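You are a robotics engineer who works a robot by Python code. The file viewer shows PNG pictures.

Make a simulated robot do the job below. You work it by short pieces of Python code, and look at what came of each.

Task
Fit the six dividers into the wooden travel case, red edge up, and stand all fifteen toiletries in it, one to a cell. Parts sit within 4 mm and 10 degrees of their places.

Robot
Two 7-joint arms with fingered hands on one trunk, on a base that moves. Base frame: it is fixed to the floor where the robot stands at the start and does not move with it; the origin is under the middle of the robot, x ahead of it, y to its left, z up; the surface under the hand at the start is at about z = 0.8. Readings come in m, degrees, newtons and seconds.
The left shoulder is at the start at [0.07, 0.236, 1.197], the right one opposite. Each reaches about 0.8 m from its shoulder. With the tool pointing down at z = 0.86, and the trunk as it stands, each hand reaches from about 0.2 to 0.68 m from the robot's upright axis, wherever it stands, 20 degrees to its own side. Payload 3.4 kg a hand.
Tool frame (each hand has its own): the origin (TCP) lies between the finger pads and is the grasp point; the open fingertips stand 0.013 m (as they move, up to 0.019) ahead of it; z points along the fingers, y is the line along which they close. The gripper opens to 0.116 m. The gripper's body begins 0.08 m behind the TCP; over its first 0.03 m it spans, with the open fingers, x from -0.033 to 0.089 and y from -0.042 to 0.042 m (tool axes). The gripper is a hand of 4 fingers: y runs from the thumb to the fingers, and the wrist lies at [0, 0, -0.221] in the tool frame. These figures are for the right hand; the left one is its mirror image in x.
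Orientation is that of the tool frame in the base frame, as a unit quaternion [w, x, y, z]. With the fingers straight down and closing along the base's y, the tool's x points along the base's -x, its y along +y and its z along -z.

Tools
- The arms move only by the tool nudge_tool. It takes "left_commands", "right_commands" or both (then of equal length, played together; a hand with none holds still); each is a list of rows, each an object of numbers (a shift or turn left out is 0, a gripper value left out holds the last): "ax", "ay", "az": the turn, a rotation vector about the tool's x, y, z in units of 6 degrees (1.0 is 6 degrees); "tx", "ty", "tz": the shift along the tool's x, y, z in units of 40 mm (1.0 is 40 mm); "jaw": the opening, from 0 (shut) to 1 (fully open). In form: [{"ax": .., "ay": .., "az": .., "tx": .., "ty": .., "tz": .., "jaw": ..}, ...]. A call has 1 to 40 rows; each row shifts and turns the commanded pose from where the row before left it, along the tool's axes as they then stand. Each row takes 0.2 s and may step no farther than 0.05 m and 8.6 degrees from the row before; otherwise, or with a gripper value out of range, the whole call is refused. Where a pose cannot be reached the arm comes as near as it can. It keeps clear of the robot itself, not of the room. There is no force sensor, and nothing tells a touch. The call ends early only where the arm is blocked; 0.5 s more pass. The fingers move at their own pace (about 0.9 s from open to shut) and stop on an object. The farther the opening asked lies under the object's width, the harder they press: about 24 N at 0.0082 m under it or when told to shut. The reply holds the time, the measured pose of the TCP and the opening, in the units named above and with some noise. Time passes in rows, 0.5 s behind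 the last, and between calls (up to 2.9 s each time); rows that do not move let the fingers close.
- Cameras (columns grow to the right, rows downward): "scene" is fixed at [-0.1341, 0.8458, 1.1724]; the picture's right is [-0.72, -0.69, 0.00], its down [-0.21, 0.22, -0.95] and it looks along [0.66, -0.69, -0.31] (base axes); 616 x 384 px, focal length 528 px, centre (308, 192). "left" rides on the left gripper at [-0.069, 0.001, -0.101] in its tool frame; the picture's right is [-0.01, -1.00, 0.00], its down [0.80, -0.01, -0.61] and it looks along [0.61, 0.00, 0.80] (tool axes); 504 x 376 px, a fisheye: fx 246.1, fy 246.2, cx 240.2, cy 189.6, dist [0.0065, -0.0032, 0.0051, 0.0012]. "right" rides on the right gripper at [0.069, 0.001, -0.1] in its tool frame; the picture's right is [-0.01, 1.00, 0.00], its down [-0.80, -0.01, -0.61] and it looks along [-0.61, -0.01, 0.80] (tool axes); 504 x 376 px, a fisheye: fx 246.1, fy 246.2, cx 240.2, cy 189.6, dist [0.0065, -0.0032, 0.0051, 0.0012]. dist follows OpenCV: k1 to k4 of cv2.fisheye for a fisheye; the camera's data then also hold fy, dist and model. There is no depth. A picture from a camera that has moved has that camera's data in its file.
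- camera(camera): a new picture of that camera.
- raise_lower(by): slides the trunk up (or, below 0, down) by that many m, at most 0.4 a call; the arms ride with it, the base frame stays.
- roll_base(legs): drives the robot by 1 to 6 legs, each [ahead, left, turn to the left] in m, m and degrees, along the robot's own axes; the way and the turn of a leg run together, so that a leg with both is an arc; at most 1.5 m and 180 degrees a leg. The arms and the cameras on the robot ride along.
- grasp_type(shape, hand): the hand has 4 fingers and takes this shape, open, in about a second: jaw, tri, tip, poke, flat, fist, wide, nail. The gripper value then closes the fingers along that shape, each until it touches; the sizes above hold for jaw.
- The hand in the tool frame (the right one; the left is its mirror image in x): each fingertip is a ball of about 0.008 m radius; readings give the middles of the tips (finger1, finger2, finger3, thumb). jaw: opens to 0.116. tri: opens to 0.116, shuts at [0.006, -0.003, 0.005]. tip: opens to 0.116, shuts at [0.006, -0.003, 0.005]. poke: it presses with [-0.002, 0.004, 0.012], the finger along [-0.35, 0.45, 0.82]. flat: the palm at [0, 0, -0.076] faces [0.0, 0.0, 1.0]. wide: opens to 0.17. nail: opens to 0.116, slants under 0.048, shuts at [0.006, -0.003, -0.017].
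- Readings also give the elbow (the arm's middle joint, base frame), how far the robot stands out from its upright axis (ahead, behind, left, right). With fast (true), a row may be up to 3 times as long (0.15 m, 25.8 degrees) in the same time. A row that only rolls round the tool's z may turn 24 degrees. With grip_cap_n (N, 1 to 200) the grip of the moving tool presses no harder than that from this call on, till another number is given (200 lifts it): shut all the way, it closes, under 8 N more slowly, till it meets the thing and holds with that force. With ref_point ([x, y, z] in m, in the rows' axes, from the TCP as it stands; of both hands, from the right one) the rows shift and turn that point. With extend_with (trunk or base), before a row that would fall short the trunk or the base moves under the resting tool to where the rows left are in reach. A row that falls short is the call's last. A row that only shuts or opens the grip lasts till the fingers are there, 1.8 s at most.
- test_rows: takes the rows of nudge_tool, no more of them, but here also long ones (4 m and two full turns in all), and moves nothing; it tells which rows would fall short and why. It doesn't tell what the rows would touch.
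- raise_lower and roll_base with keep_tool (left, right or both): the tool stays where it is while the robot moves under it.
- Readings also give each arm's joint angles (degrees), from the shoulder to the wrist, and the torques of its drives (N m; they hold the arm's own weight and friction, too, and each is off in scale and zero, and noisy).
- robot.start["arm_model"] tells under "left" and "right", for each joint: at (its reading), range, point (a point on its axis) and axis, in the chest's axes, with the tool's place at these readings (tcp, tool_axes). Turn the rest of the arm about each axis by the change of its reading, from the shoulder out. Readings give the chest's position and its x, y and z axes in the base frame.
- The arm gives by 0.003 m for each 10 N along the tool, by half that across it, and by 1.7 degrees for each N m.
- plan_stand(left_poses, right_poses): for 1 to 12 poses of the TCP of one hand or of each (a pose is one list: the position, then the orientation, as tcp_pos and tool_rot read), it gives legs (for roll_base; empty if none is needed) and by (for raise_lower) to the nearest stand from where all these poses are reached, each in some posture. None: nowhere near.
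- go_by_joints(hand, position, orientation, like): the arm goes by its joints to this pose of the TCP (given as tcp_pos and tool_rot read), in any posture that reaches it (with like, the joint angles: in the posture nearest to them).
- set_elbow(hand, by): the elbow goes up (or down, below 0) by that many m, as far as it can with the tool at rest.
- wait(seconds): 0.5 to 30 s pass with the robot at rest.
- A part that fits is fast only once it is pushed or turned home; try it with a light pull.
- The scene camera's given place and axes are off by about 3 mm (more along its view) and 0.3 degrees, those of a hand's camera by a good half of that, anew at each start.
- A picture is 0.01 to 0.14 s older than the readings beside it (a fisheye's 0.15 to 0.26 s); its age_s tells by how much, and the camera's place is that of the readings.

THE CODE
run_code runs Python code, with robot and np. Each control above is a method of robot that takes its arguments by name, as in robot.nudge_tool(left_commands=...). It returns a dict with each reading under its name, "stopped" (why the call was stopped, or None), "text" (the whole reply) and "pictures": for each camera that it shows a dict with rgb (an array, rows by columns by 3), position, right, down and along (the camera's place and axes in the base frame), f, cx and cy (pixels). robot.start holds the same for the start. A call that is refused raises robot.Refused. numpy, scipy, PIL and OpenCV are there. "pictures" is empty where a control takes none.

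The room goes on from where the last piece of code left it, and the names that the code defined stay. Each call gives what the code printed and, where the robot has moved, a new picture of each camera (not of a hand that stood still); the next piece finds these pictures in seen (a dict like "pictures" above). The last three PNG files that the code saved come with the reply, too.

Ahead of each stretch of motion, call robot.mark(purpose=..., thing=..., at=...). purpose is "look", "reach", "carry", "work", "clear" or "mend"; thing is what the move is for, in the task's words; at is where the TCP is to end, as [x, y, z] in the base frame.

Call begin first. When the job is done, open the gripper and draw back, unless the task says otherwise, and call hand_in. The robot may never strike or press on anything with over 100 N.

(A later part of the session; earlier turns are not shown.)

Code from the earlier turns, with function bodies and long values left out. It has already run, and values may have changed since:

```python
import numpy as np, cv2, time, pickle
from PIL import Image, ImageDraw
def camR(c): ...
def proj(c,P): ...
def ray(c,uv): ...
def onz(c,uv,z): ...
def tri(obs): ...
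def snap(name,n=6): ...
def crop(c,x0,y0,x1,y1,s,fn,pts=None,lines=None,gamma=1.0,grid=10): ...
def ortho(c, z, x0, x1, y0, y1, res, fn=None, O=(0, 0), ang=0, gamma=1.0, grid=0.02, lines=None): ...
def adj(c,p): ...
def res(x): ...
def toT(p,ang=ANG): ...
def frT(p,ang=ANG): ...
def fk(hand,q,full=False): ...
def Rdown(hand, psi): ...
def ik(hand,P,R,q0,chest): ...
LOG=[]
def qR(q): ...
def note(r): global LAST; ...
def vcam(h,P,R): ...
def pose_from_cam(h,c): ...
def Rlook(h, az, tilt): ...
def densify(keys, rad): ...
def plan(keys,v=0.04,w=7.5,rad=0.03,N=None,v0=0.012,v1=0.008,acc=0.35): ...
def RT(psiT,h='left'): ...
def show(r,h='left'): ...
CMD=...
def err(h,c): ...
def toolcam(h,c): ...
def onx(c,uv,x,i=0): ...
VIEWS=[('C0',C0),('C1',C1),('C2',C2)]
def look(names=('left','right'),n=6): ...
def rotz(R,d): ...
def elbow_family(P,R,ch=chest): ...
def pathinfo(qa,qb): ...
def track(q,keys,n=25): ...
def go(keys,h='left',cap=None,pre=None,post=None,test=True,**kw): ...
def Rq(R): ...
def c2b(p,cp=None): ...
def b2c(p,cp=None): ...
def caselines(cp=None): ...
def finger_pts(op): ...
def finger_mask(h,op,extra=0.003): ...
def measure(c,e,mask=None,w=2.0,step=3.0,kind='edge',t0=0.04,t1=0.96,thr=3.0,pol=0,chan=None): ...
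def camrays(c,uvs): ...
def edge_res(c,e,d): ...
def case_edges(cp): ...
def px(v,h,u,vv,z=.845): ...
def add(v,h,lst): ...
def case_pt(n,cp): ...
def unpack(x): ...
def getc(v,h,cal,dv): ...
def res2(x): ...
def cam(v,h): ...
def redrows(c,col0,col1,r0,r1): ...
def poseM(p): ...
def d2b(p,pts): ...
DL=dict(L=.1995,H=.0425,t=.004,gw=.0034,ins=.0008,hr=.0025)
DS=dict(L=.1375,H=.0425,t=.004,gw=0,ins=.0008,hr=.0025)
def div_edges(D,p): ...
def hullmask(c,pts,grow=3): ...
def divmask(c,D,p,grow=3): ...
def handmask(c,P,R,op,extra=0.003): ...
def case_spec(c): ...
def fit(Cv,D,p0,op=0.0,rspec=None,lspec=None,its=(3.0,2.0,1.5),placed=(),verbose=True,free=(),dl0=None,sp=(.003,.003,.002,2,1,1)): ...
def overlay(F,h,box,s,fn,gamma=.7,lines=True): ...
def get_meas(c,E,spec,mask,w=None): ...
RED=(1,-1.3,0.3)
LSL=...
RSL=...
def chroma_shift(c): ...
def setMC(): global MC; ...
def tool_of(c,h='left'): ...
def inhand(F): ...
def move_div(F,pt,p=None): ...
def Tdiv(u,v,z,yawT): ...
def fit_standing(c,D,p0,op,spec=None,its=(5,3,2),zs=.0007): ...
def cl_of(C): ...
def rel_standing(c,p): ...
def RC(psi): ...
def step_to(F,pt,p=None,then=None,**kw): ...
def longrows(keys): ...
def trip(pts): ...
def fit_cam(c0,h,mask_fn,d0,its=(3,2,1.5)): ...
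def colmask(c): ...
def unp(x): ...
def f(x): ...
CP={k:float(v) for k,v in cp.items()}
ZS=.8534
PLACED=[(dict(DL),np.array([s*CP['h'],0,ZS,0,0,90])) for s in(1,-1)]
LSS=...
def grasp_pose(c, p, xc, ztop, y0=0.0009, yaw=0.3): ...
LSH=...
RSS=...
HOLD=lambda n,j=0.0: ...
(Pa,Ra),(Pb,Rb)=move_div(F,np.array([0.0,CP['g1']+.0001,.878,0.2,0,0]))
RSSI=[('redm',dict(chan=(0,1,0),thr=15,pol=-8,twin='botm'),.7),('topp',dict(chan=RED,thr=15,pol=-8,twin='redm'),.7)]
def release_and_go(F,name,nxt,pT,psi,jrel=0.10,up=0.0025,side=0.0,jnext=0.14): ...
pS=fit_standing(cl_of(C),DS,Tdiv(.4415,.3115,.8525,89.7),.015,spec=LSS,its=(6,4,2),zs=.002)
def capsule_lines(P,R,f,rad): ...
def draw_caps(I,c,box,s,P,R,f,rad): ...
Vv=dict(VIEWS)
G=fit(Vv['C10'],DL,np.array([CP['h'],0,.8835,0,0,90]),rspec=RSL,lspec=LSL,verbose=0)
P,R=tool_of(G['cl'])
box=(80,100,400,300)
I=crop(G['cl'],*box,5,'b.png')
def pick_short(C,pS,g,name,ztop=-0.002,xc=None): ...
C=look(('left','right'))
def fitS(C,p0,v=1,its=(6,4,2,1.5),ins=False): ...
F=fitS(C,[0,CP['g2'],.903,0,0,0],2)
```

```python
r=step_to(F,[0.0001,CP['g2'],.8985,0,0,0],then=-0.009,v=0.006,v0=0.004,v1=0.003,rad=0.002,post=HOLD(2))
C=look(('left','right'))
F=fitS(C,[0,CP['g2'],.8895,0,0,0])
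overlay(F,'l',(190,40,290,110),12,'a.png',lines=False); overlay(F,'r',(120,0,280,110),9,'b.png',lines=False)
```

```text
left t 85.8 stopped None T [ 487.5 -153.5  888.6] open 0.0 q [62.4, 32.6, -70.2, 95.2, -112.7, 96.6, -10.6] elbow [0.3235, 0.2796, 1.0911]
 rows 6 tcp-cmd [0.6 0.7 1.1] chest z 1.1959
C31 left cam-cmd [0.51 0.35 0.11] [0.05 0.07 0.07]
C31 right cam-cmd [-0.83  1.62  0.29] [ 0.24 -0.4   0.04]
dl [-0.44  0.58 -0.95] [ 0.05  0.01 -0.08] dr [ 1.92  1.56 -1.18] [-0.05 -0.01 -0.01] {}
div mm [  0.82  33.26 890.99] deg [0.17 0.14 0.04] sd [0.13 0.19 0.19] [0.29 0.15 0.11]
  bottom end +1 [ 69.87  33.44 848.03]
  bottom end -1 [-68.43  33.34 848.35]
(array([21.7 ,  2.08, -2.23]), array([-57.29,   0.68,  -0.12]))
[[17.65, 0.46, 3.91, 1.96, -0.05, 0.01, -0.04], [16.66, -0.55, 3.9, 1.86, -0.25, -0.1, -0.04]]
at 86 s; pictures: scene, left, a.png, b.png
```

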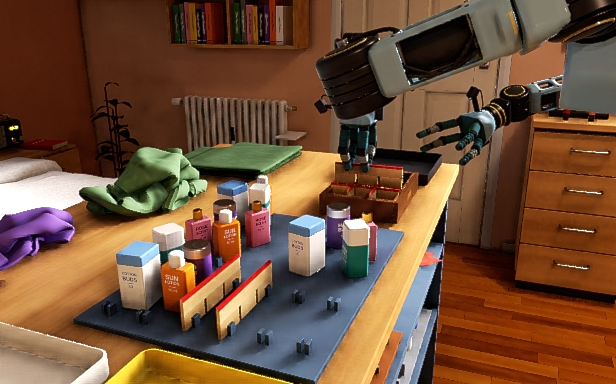

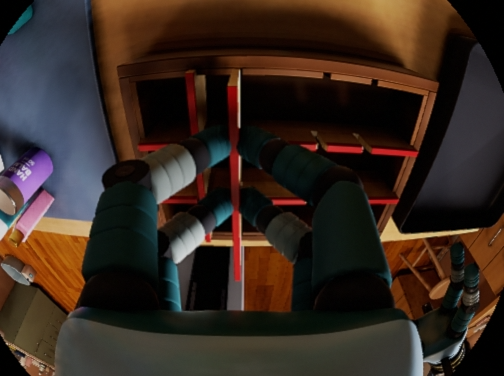

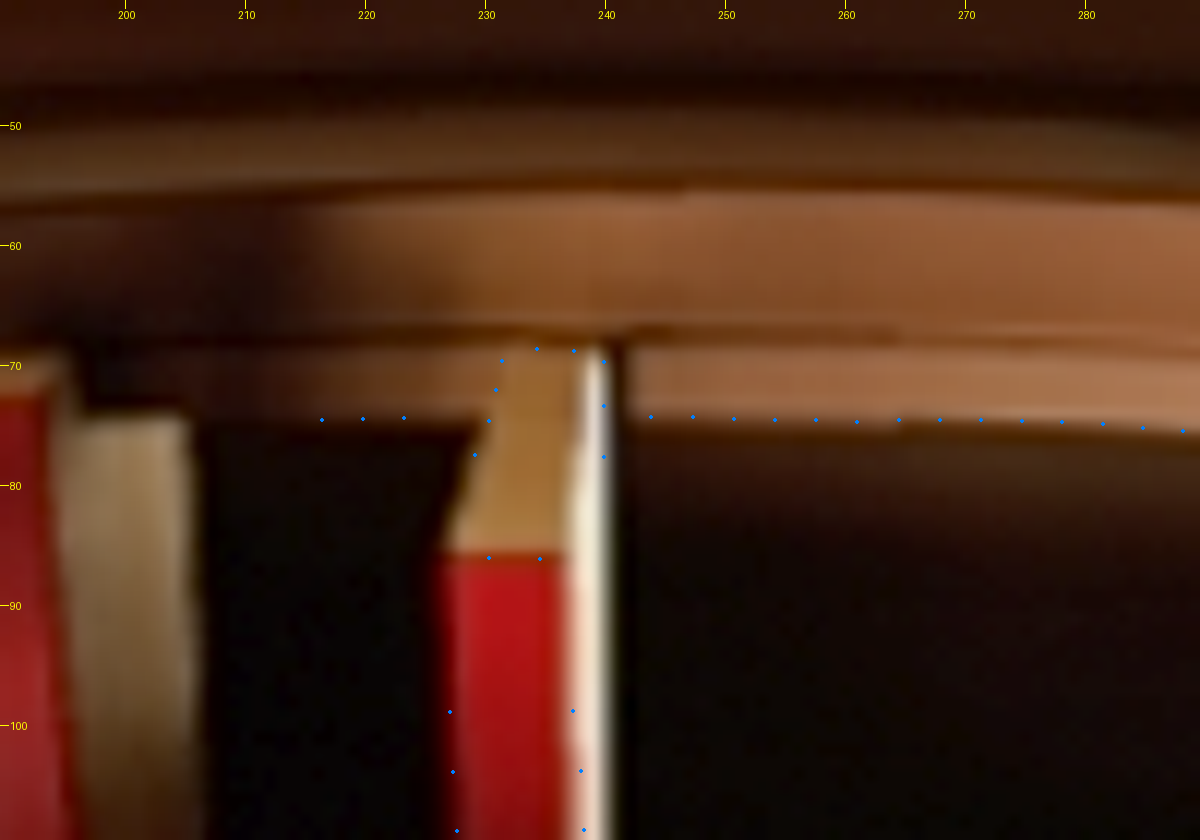

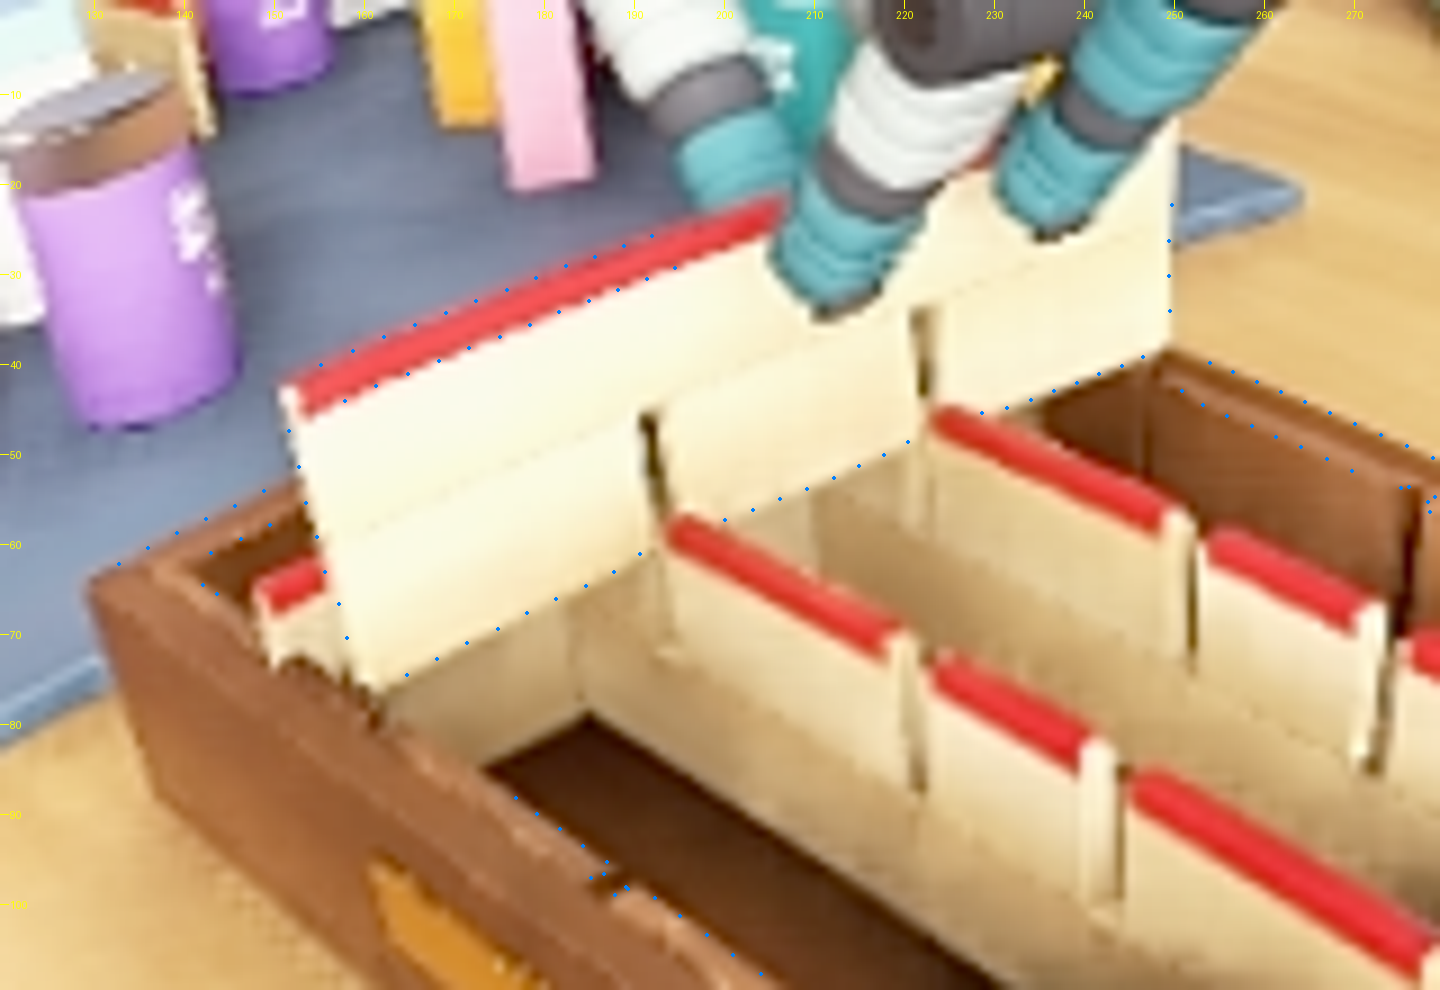

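```python
def enter(F,g,x=0.0001,z=.8828):
    (Pa,Ra),(Pb,Rb)=move_div(F,np.array([x,g,F['p'][2]-.001,0,0,0])); CMD['left']=[Pb,Rb,0.0]
    pre=plan([(Pa,Ra,0),(Pb,Rb,0)],N=1)+HOLD(1)
    return go([(Pb+[0,0,z-(F['p'][2]-.001)],Rb,0)],N=3,pre=pre,post=HOLD(2),v0=.04,v1=.04)
r=enter(F,CP['g2'])
C=look(('left','right'))
F=fitS(C,[0,CP['g2'],.8835,0,0,0])
overlay(F,'l',(190,40,290,110),12,'a.png',lines=False); overlay(F,'r',(120,0,280,110),9,'b.png',lines=False)
```

```text
left t 87.3 stopped None T [ 486.8 -153.3  878.7] open 0.0 q [61.7, 32.5, -70.7, 94.8, -113.4, 95.6, -10.7] elbow [0.3231, 0.2793, 1.0861]
 rows 7 tcp-cmd [-0.1  0.8 -1.8] chest z 1.1959
C32 left cam-cmd [ 0.24  1.46 -0.78] [0.23 0.05 0.09]
C32 right cam-cmd [-0.74  1.59  0.29] [ 0.24 -0.39  0.04]
dl [1.51 0.05 0.18] [-0.03  0.1  -0.02] dr [ 1.86  1.52 -1.28] [-0.08 -0.01  0.02] {}
div mm [  0.26  32.36 882.  ] deg [ 0.66  0.22 -0.25] sd [0.14 0.17 0.22] [0.26 0.19 0.11]
  bottom end +1 [ 69.25  32.56 838.93]
  bottom end -1 [-69.05  33.17 839.47]
(array([21.58,  2.13, -2.27]), array([-57.3 ,   0.26,   0.01]))
[[16.66, -0.55, 3.9, 1.86, -0.25, -0.1, -0.04], [16.27, 0.53, 3.84, 2.49, -0.07, -0.01, -0.01]]
at 87 s; pictures: scene, left, a.png, b.png
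```

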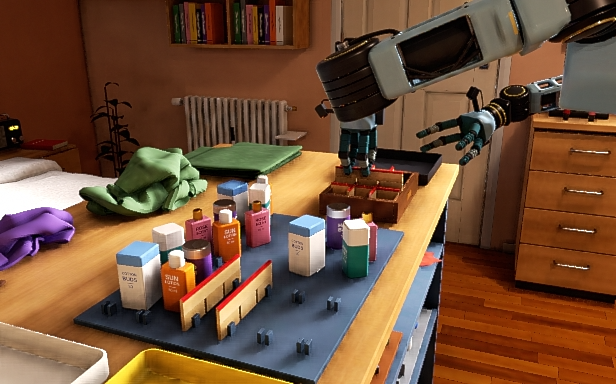

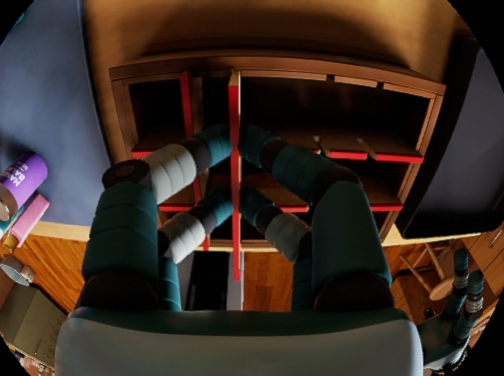

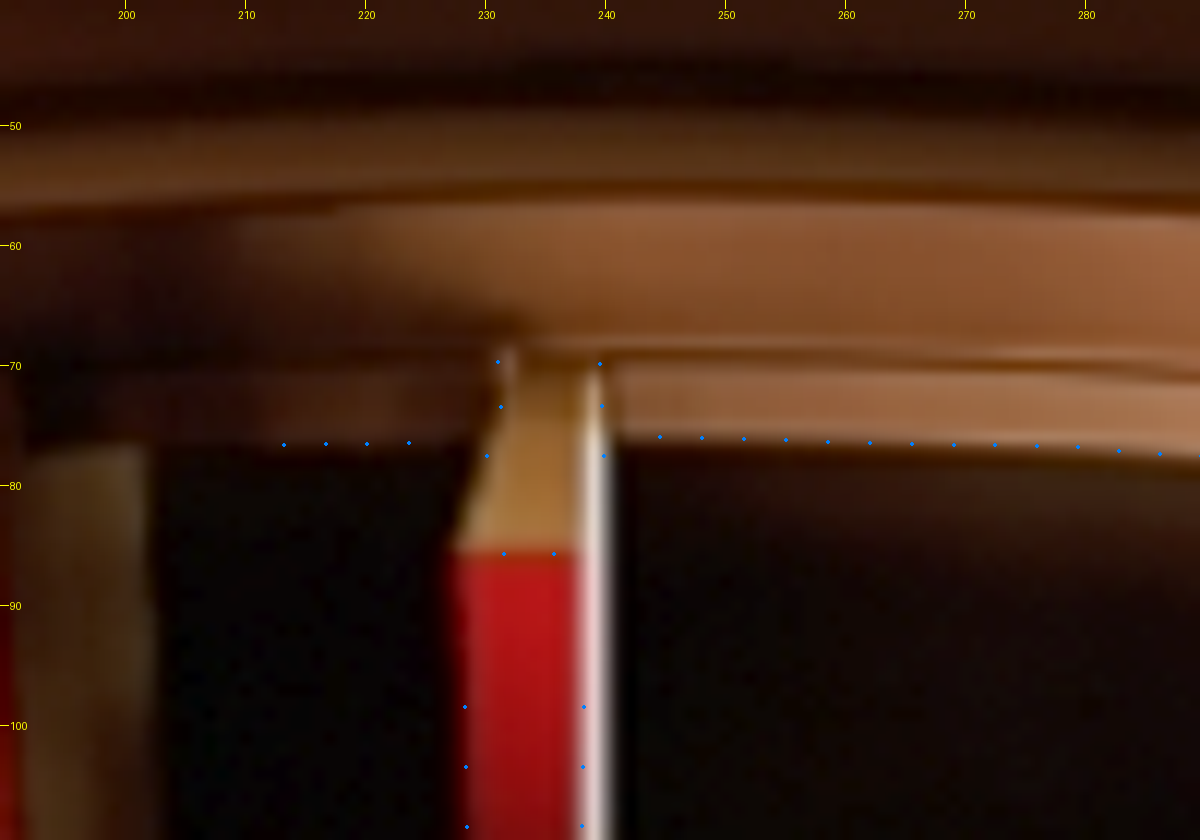

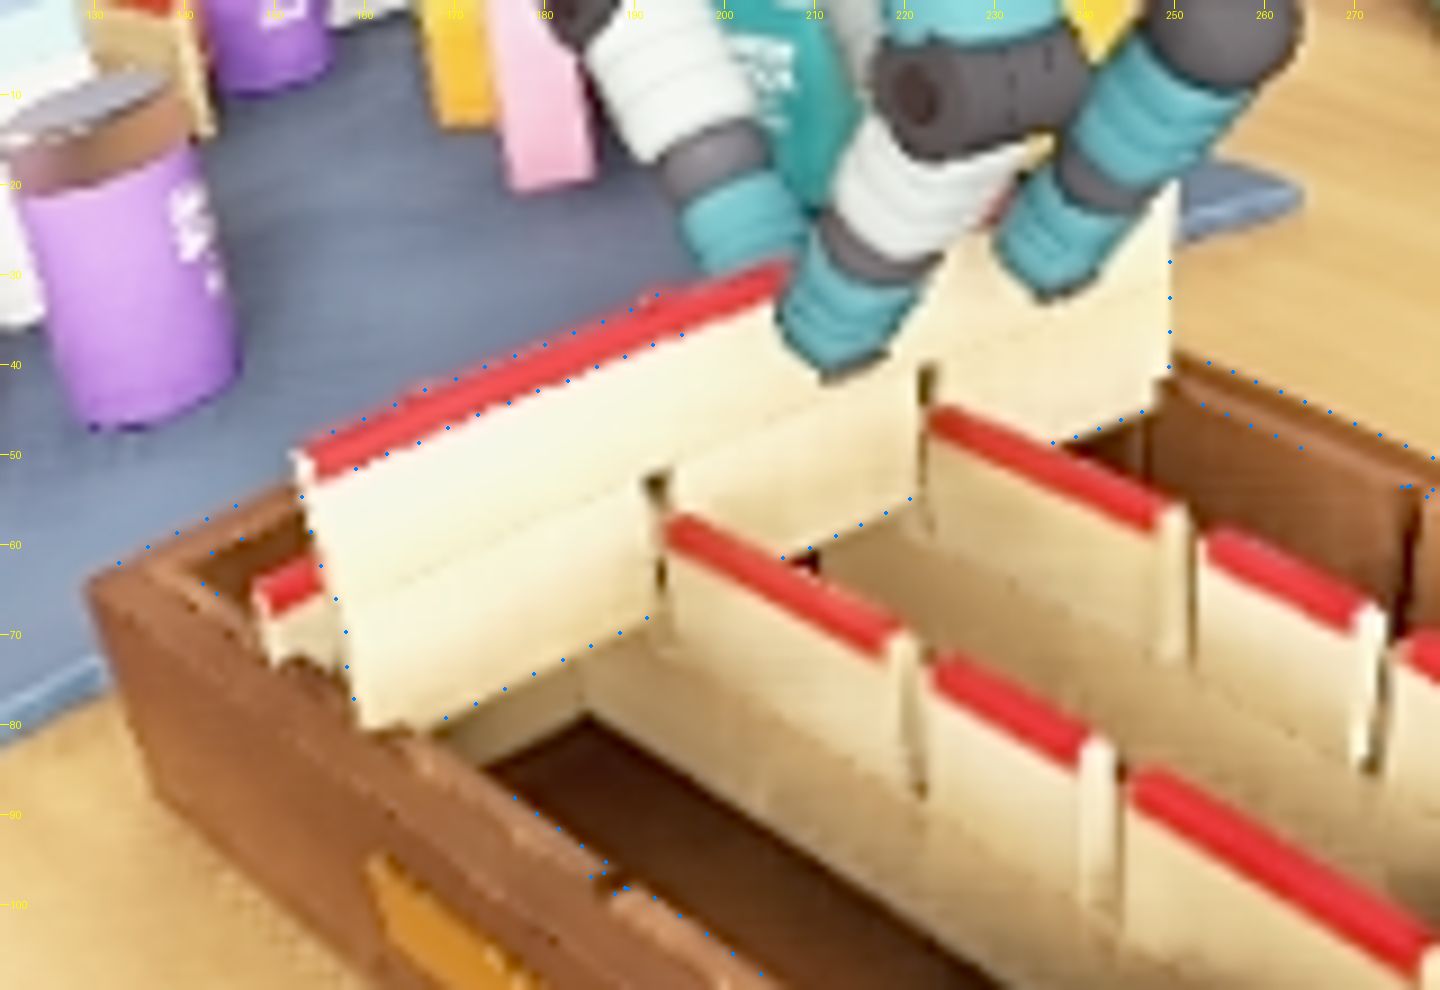

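```python
def seat(F,g,name):
    (Pa,Ra),(Pb,Rb)=move_div(F,np.array([0.0001,g,F['p'][2]-.005,0.2,0,0])); CMD['left']=[Pa,Ra,0.0]
    dz=ZS-0.001-(F['p'][2]-.005)
    robot.mark(purpose='work',thing=name,at=(Pb+[0,0,dz]).tolist())
    return go([(Pb,Rb,0),(Pb+[0,0,dz],Rb,0)],v=0.006,v0=0.004,v1=0.003,post=HOLD(1),rad=0.003)
r=seat(F,CP['g2'],'second short divider')
C=look(('left','right'))
F=fitS(C,[0,CP['g2'],.8535,0,0,0],ins=True,its=(4,3,2,1.5))
overlay(F,'l',(100,30,420,300),4,'a.png',lines=False); overlay(F,'r',(120,0,300,130),8,'b.png',lines=False)
```

```text
left t 89.1 stopped None T [ 485.1 -153.2  853.3] open 0.0 q [59.3, 32.3, -72.3, 93.2, -115.6, 91.8, -11.5] elbow [0.3193, 0.2757, 1.0787]
 rows 7 tcp-cmd [-1.7  0.8  3.2] chest z 1.1976
C33 left cam-cmd [0.18 0.23 3.18] [-0.08  0.01 -0.38]
C33 right cam-cmd [-1.07  1.74  0.3 ] [ 0.24 -0.42  0.04]
dl [ 0.28 -0.35  2.11] [ 0.11 -0.03 -0.08] dr [ 1.84  1.39 -0.58] [-0.02  0.01 -0.03] {}
div mm [ -0.52  32.6  853.33] deg [ 0.    0.13 -0.29] sd [0.22 0.15 0.47] [0.3  0.36 0.12]
  bottom end +1 [ 68.52  32.25 810.36]
  bottom end -1 [-69.77  32.95 810.69]
(array([21.59,  1.92, -2.08]), array([-57.29,   0.31,   0.25]))
[[16.27, 0.53, 3.84, 2.49, -0.07, -0.01, -0.01], [14.71, -0.51, 2.86, 1.55, -0.04, -0.09, -0.08]]
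at 89 s; pictures: scene, left, a.png, b.png
```

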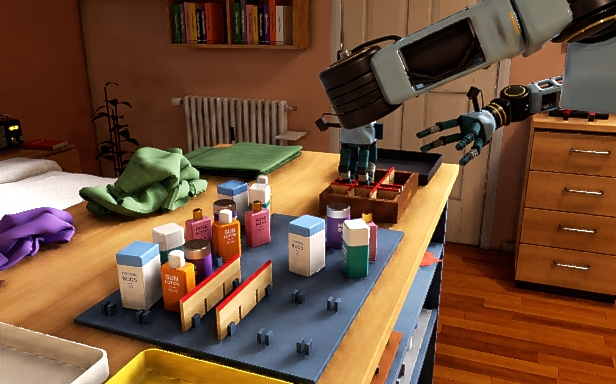

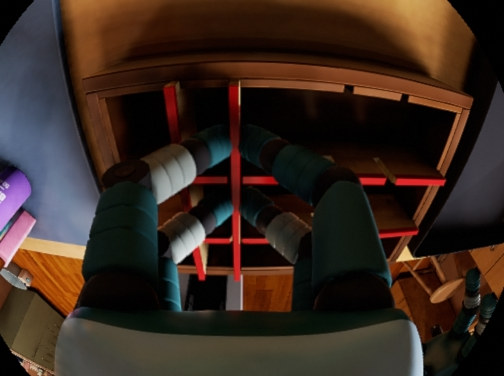

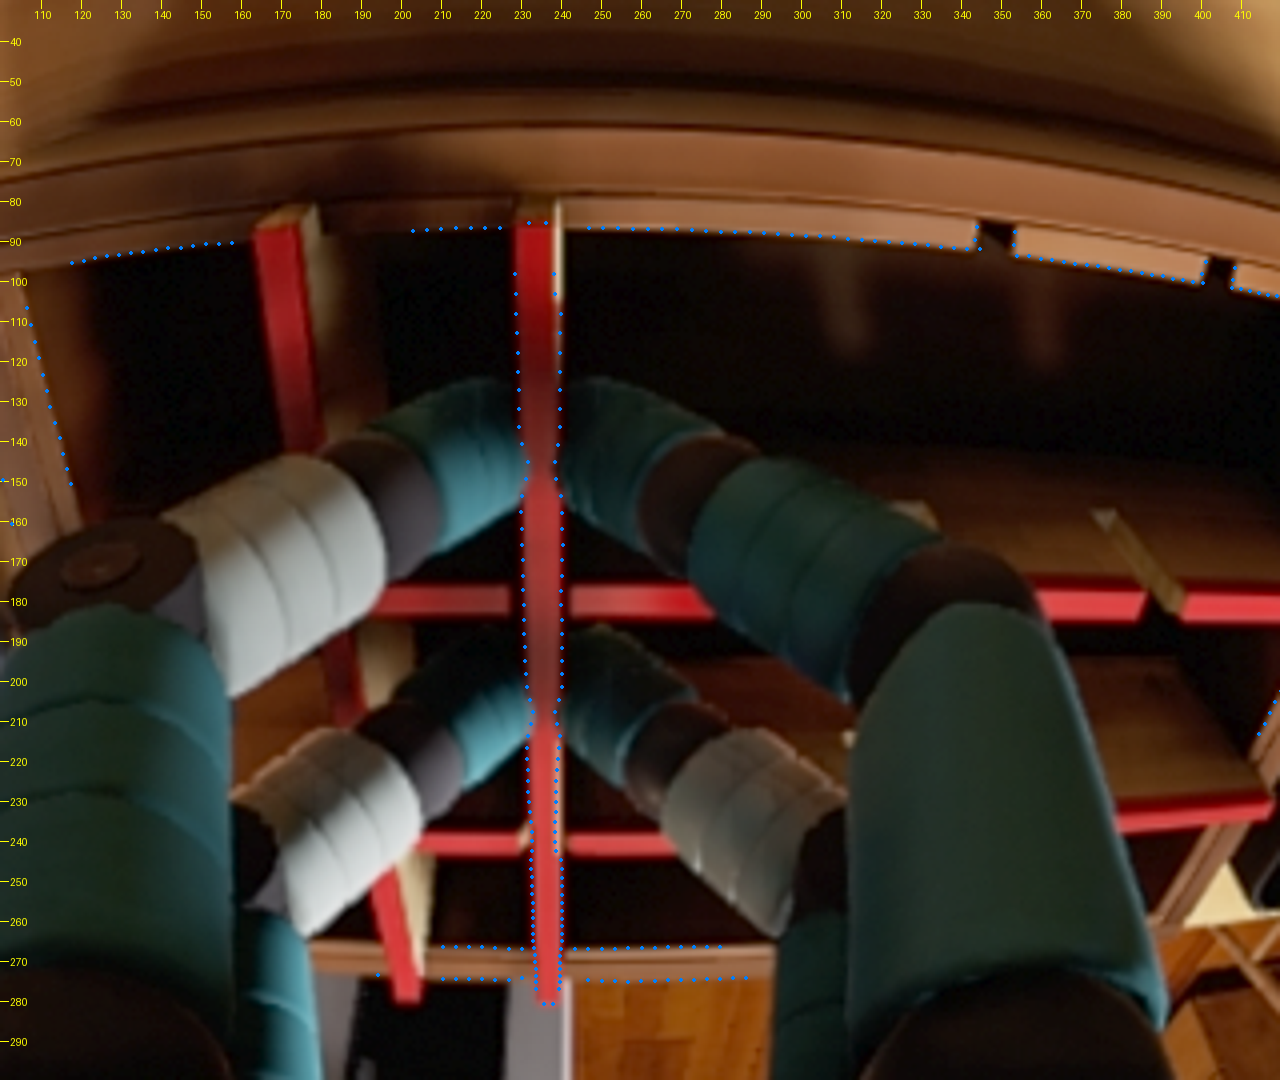

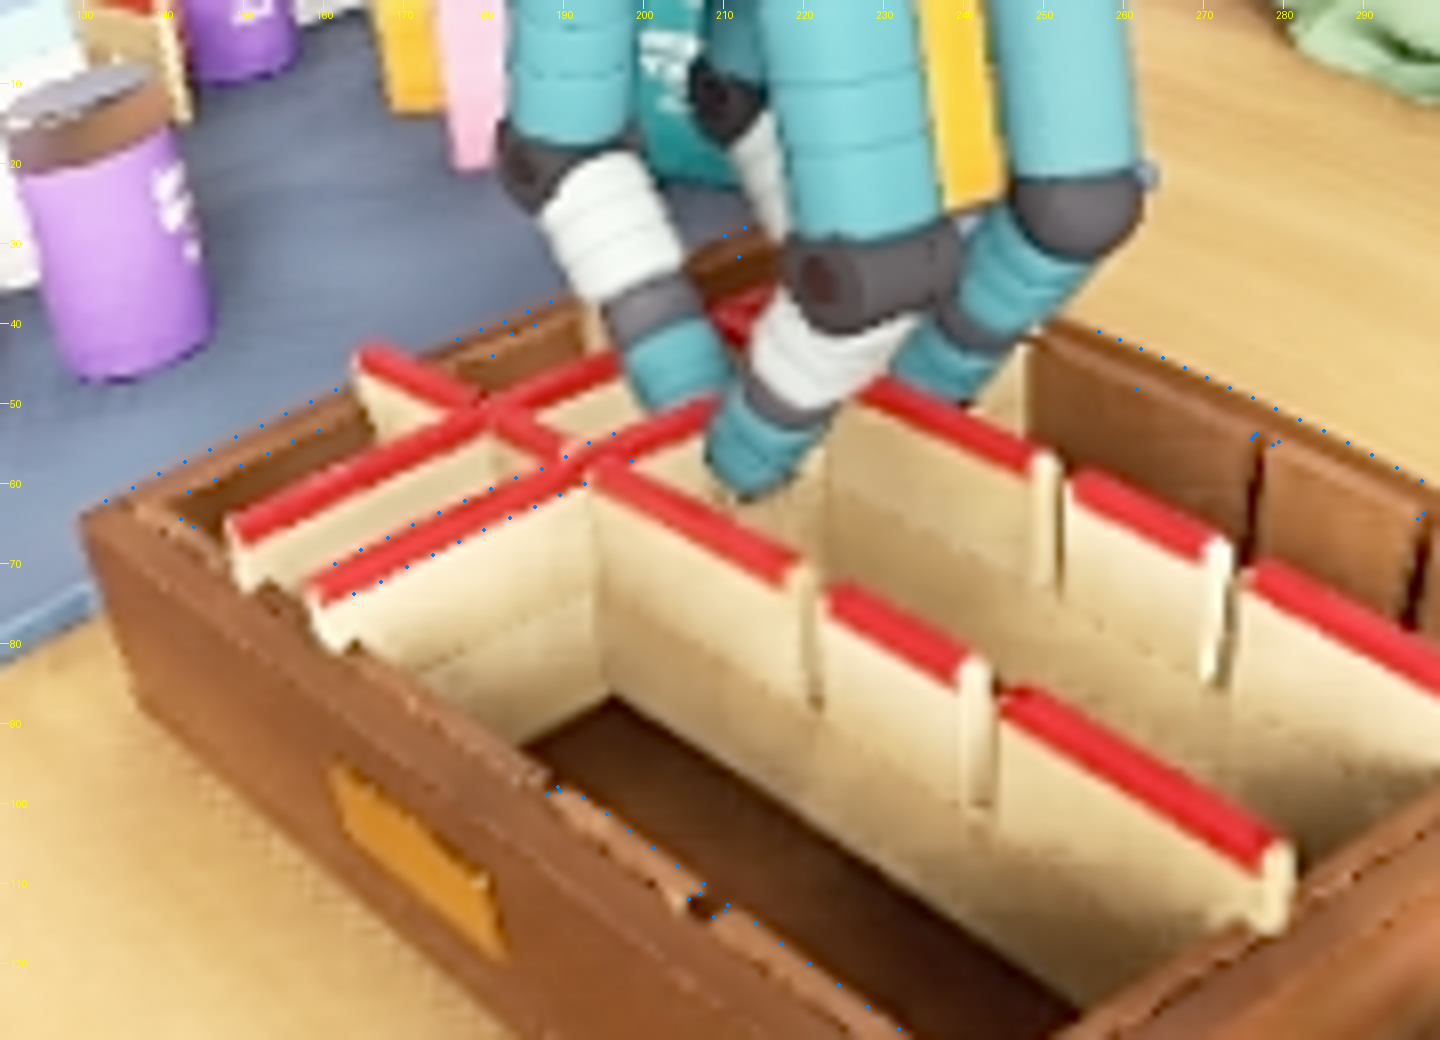

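```python
PLACED.append((dict(DS),np.array([0,CP['g2'],ZS,0,0,0])))
r=release_and_go(F,'second short divider','third short divider',(0.4915,0.3325,0.875),89.6,jrel=0.085,up=0.003)
C=look(('left','right'))
pS=fit_standing(cl_of(C),DS,Tdiv(.4915,.3115,.852,89.6),.015,spec=LSS,its=(6,4,2),zs=.002); rel_standing(cl_of(C),pS)
crop(C['left'],200,0,504,300,4,'a.png',gamma=.8); crop(C['right'],120,0,350,170,6,'b.png',gamma=.8)
```

```text
left t 90.2 stopped None T [ 486.6 -153.3  853.6] open 0.01 q [59.5, 32.4, -72.2, 93.3, -115.5, 92.1, -11.4] elbow [0.3193, 0.2757, 1.0787]
 rows 2 tcp-cmd [0.4 0.6 1.3] chest z 1.1963
left t 95.6 stopped None T [489.9 334.6 874.9] open 0.017 q [44.6, 107.0, -74.5, 98.9, -81.2, 60.1, 13.1] elbow [0.0692, 0.4228, 1.244]
 rows 21 tcp-cmd [-1.6  2.1 -0.1] chest z 1.1977
C34 left cam-cmd [-1.15  1.19 -1.6 ] [-0.   -0.11  0.21]
C34 right cam-cmd [0.66 1.41 0.42] [ 0.06 -0.26  0.15]
standing T [492.32 310.28 852.69] yawT 89.72 pitch -0.01 n [('topp', 54), ('topm', 54), ('eP', 2), ('eM', 2)] rms 0.27
in tool: centre x 23.4, y at TCP -2.05, top z 20.7, yaw -0.09 tool T [490.3 333.7 873.4] tilt [0.1  0.04]
at 96 s; pictures: scene, left, a.png, b.png
```

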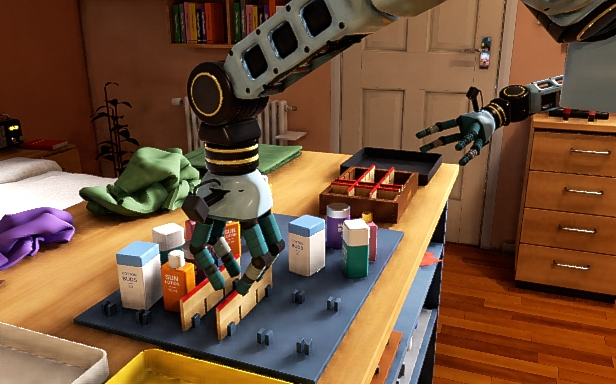

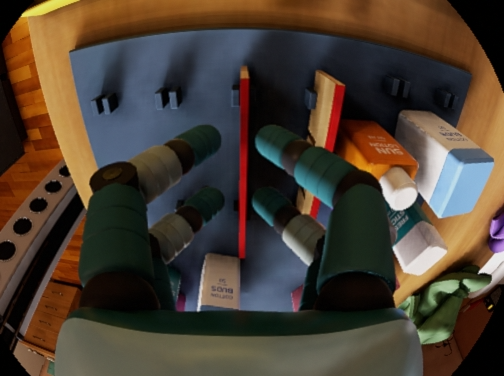

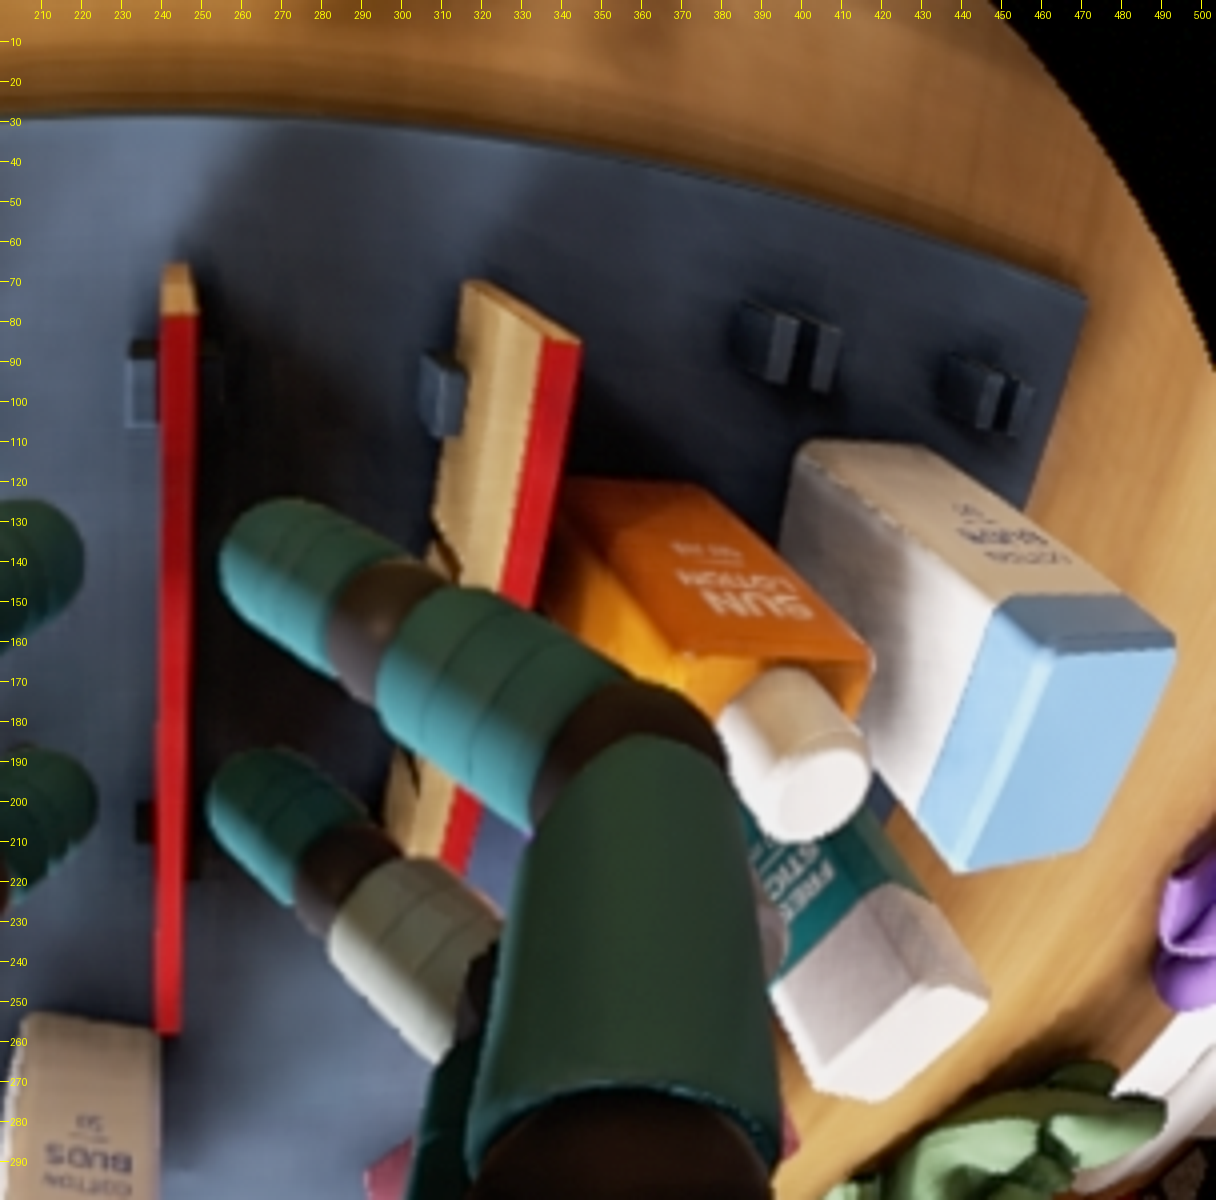

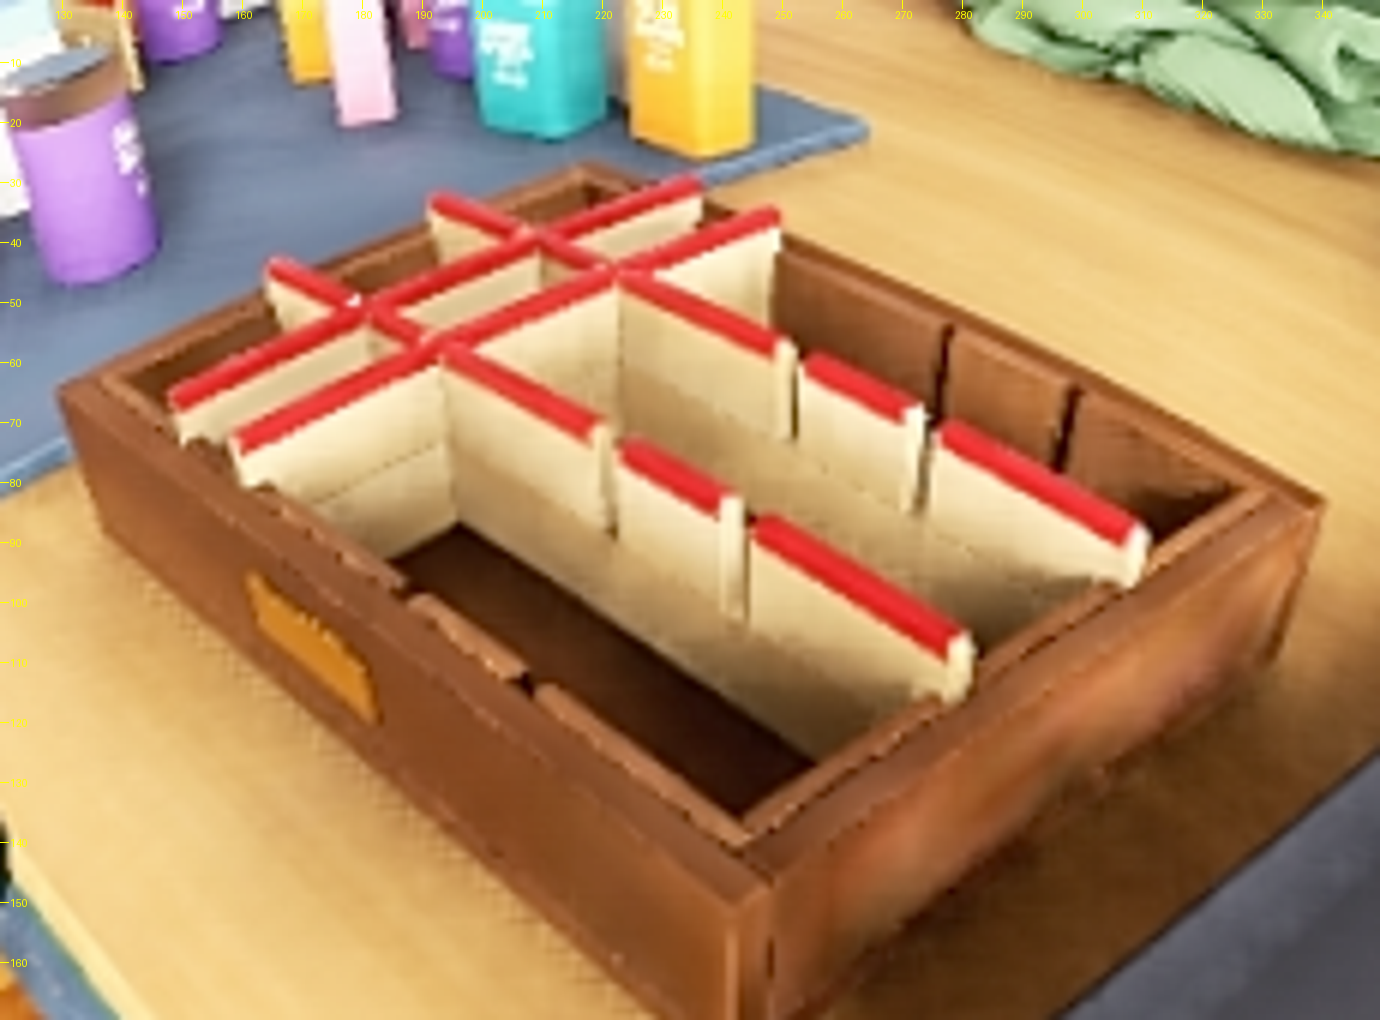

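```python
r=pick_short(C,pS,CP['g3'],'third short divider',ztop=-0.004)
C=look(('left','right'))
F=fitS(C,[0,CP['g3'],.904,0,0,0],2)
overlay(F,'l',(150,30,330,300),5,'a.png'); overlay(F,'r',(140,0,310,120),9,'b.png')
```

```text
left t 98.1 stopped None T [493.9 332.2 850.8] open 0.0024 q [43.2, 103.9, -75.8, 96.4, -82.1, 57.6, 13.4] elbow [0.081, 0.4257, 1.2316]
 rows 6 tcp-cmd [ 0.7 -0.6  2.1] chest z 1.1977
left t 103.5 stopped None T [ 491.9 -205.8  902.8] open 0.0024 q [64.9, 22.6, -69.6, 85.7, -114.2, 97.3, -9.7] elbow [0.3436, 0.2356, 1.0987]
 rows 23 tcp-cmd [1.7 0.1 3.8] chest z 1.1979
C35 left cam-cmd [ 1.47 -1.19  3.12] [-0.19 -0.16 -0.14]
C35 right cam-cmd [-0.43  0.48  0.07] [ 0.19 -0.3   0.1 ]
dl [1.21 0.26 0.4 ] [ 0.05  0.01 -0.08] dr [ 1.1   1.21 -1.15] [-0.03  0.04  0.  ] {}
div mm [  4.5  -22.12 904.16] deg [-1.6  -1.24  0.19] sd [0.14 0.19 0.19] [0.26 0.16 0.11]
l:cF(53)-0.1 l:tF4p(2)-0.0 l:tF4m(2)0.0 l:aN(4)0.4 l:cL(16)0.1 l:aL(25)0.1 l:cR(11)-0.1 l:aR(19)-0.0 r:cF(10)0.1 r:aF(19)0.3 r:tF3p(2)0.4 r:tF3m(2)-0.1 r:tF4p(2)0.6 r:tF4m(2)-0.1 r:cN(18)-0.0 r:tN3p(2)0.0 r:tN3m(2)0.1 r:tN4p(2)0.0 r:tN4m(2)0.2 r:cL(7)-0.1 r:aL(11)-0.1 r:cR(8)-0.0 l:topp(58)0.1 l:topm(57)-0.2 l:eP(2)-0.0 l:eM(2)-0.3 l:bP(2)0.1 l:vPp(3)0.2 l:vPm(4)-0.4 r:botm(31)-0.0 r:vMp(9)0.1 r:vPm(4)-0.2 r:redm(12)0.4 r:topp(11)-0.2
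  bottom end +1 [ 74.57 -23.08 862.89]
  bottom end -1 [-63.7  -23.55 859.88]
(array([21.06,  1.88, -2.35]), array([-57.29,  -0.04,  -1.04]))
[[4.97, 9.91, 3.62, -0.95, -0.01, -0.05, -0.08], [17.68, -0.59, 3.82, 2.38, -0.05, -0.06, -0.06]]
at 104 s; pictures: scene, left, a.png, b.png
```

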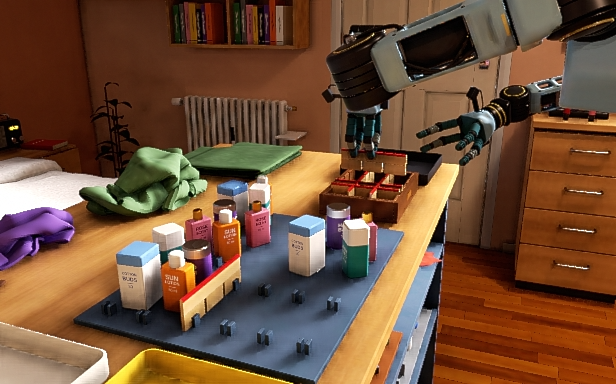

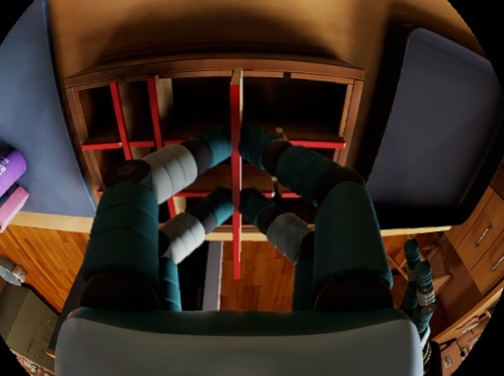

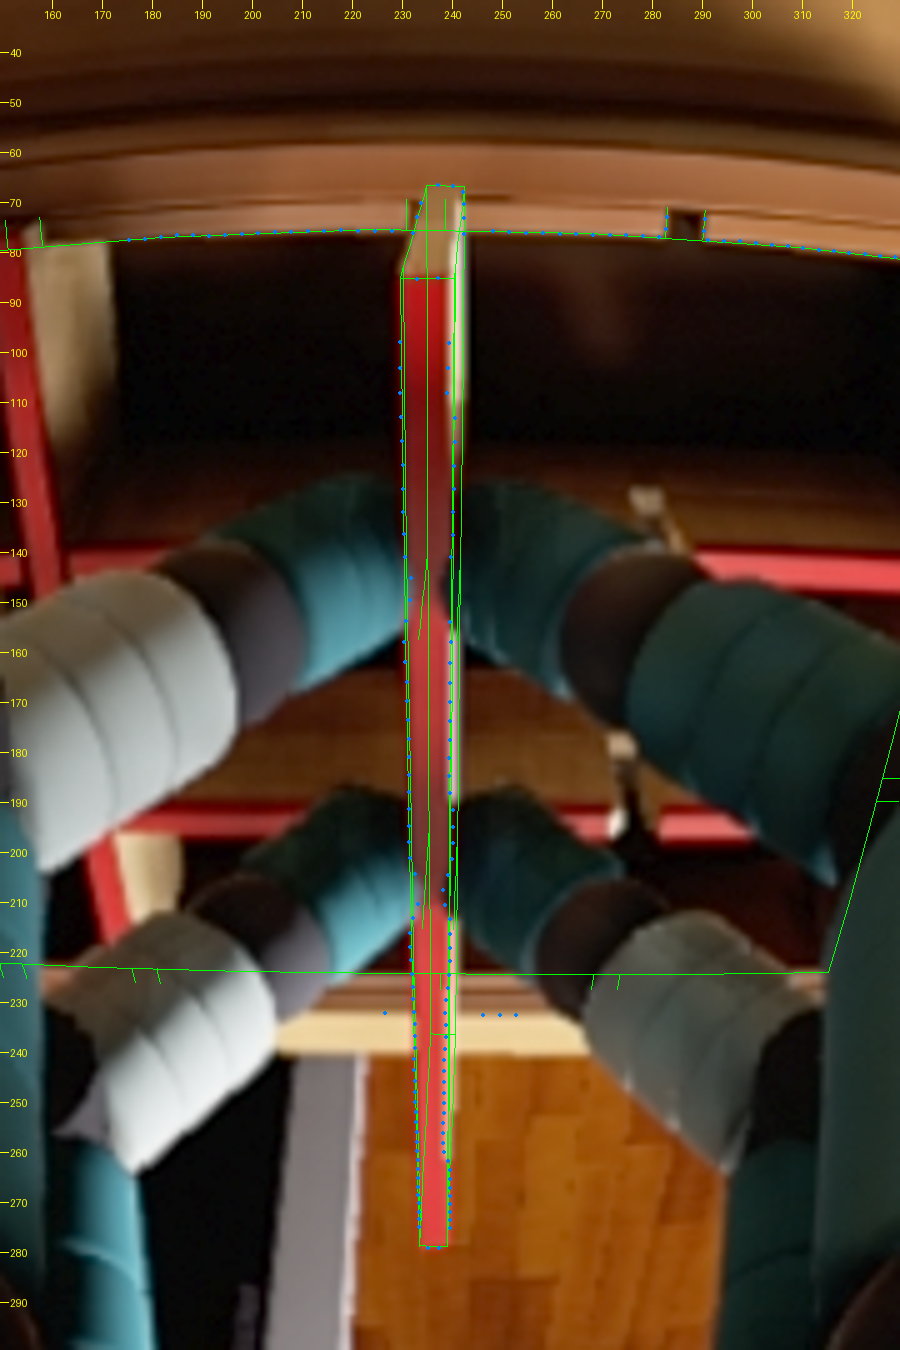

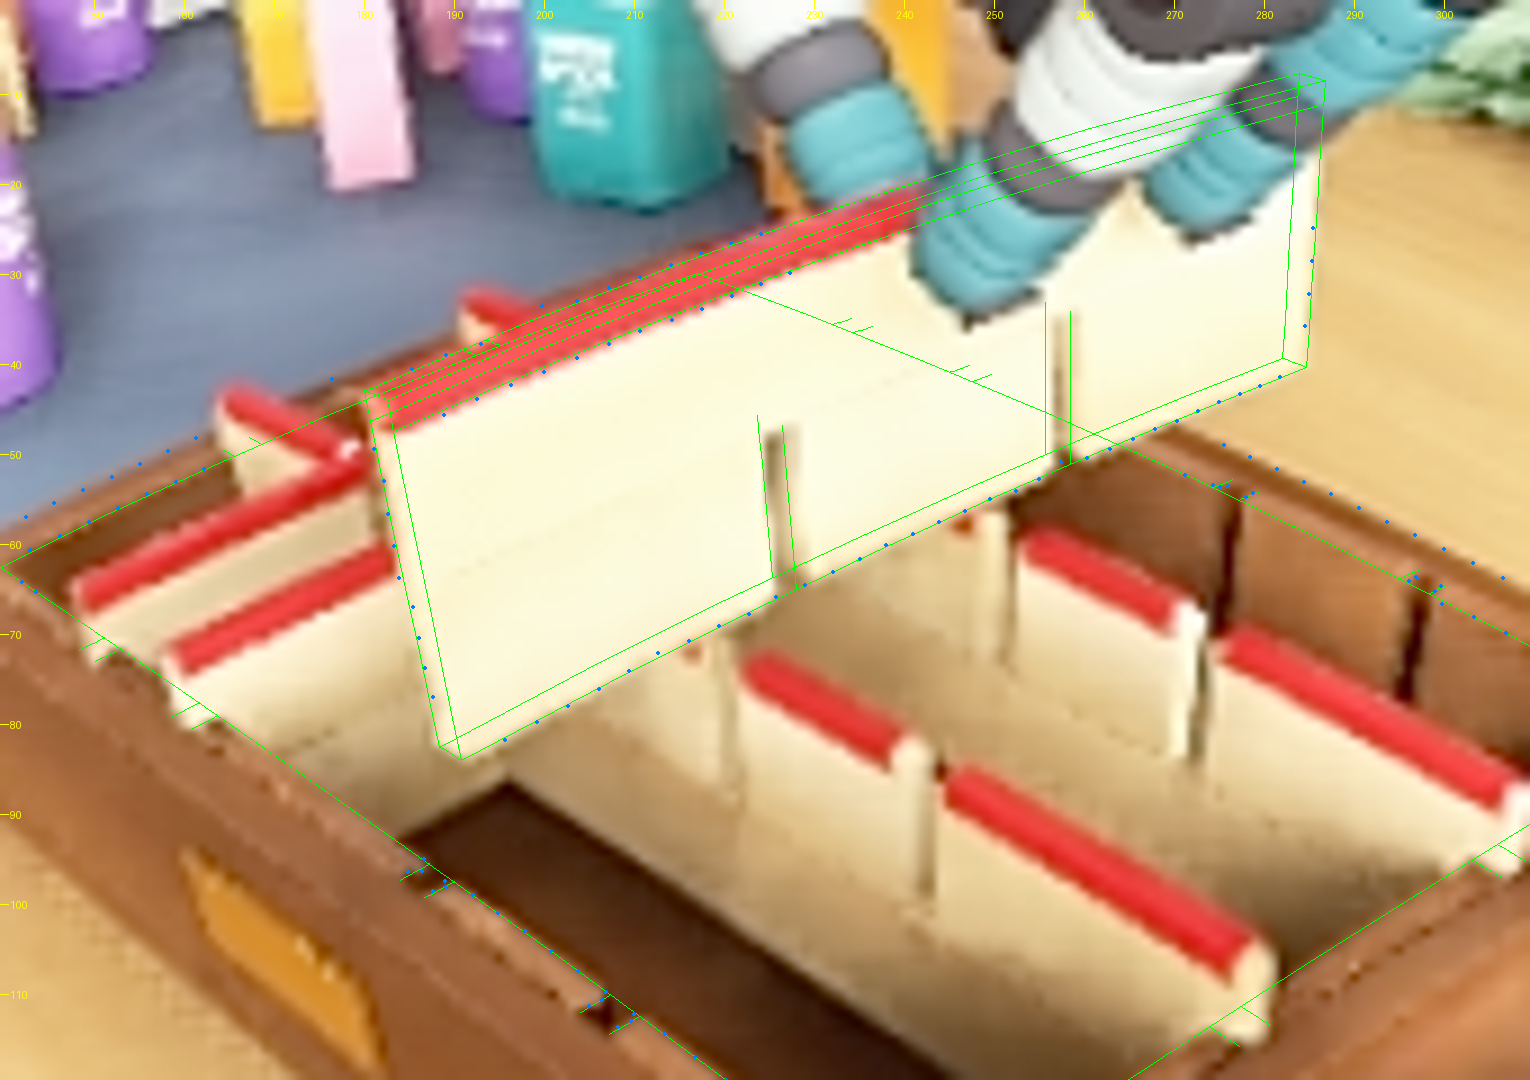

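```python
r=step_to(F,[0.0001,CP['g3'],.899,0,0,0],then=-0.0095,v=0.006,v0=0.004,v1=0.003,rad=0.002,post=HOLD(2))
C=look(('left','right'))
F=fitS(C,[0,CP['g3'],.8895,0,0,0])
overlay(F,'l',(190,40,290,110),12,'a.png',lines=False); overlay(F,'r',(140,0,310,120),9,'b.png',lines=False)
```

```text
left t 104.8 stopped None T [ 485.9 -205.3  888.3] open 0.0023 q [64.1, 21.6, -70.7, 84.0, -114.0, 97.3, -10.4] elbow [0.341, 0.2295, 1.0892]
 rows 6 tcp-cmd [-1.   1.5  1.6] chest z 1.1979
C36 left cam-cmd [-1.07  2.17  1.14] [-0.25  0.32 -0.33]
C36 right cam-cmd [-0.5   0.29  0.07] [ 0.19 -0.3   0.1 ]
dl [1.92 0.54 0.31] [ 0.07 -0.11 -0.16] dr [ 1.    0.93 -1.46] [-0.11  0.05  0.  ] {}
div mm [ -1.54 -19.88 890.32] deg [ 0.03  0.44 -0.59] sd [0.12 0.2  0.19] [0.28 0.17 0.11]
  bottom end +1 [ 67.28 -20.56 846.99]
  bottom end -1 [-71.01 -19.14 848.04]
(array([21.18,  1.86, -1.95]), array([-57.29,  -0.36,  -0.86]))
[[17.68, -0.59, 3.82, 2.38, -0.05, -0.06, -0.06], [17.3, -0.26, 3.66, 2.53, -0.08, 0.14, -0.05]]
at 105 s; pictures: scene, left, a.png, b.png
```

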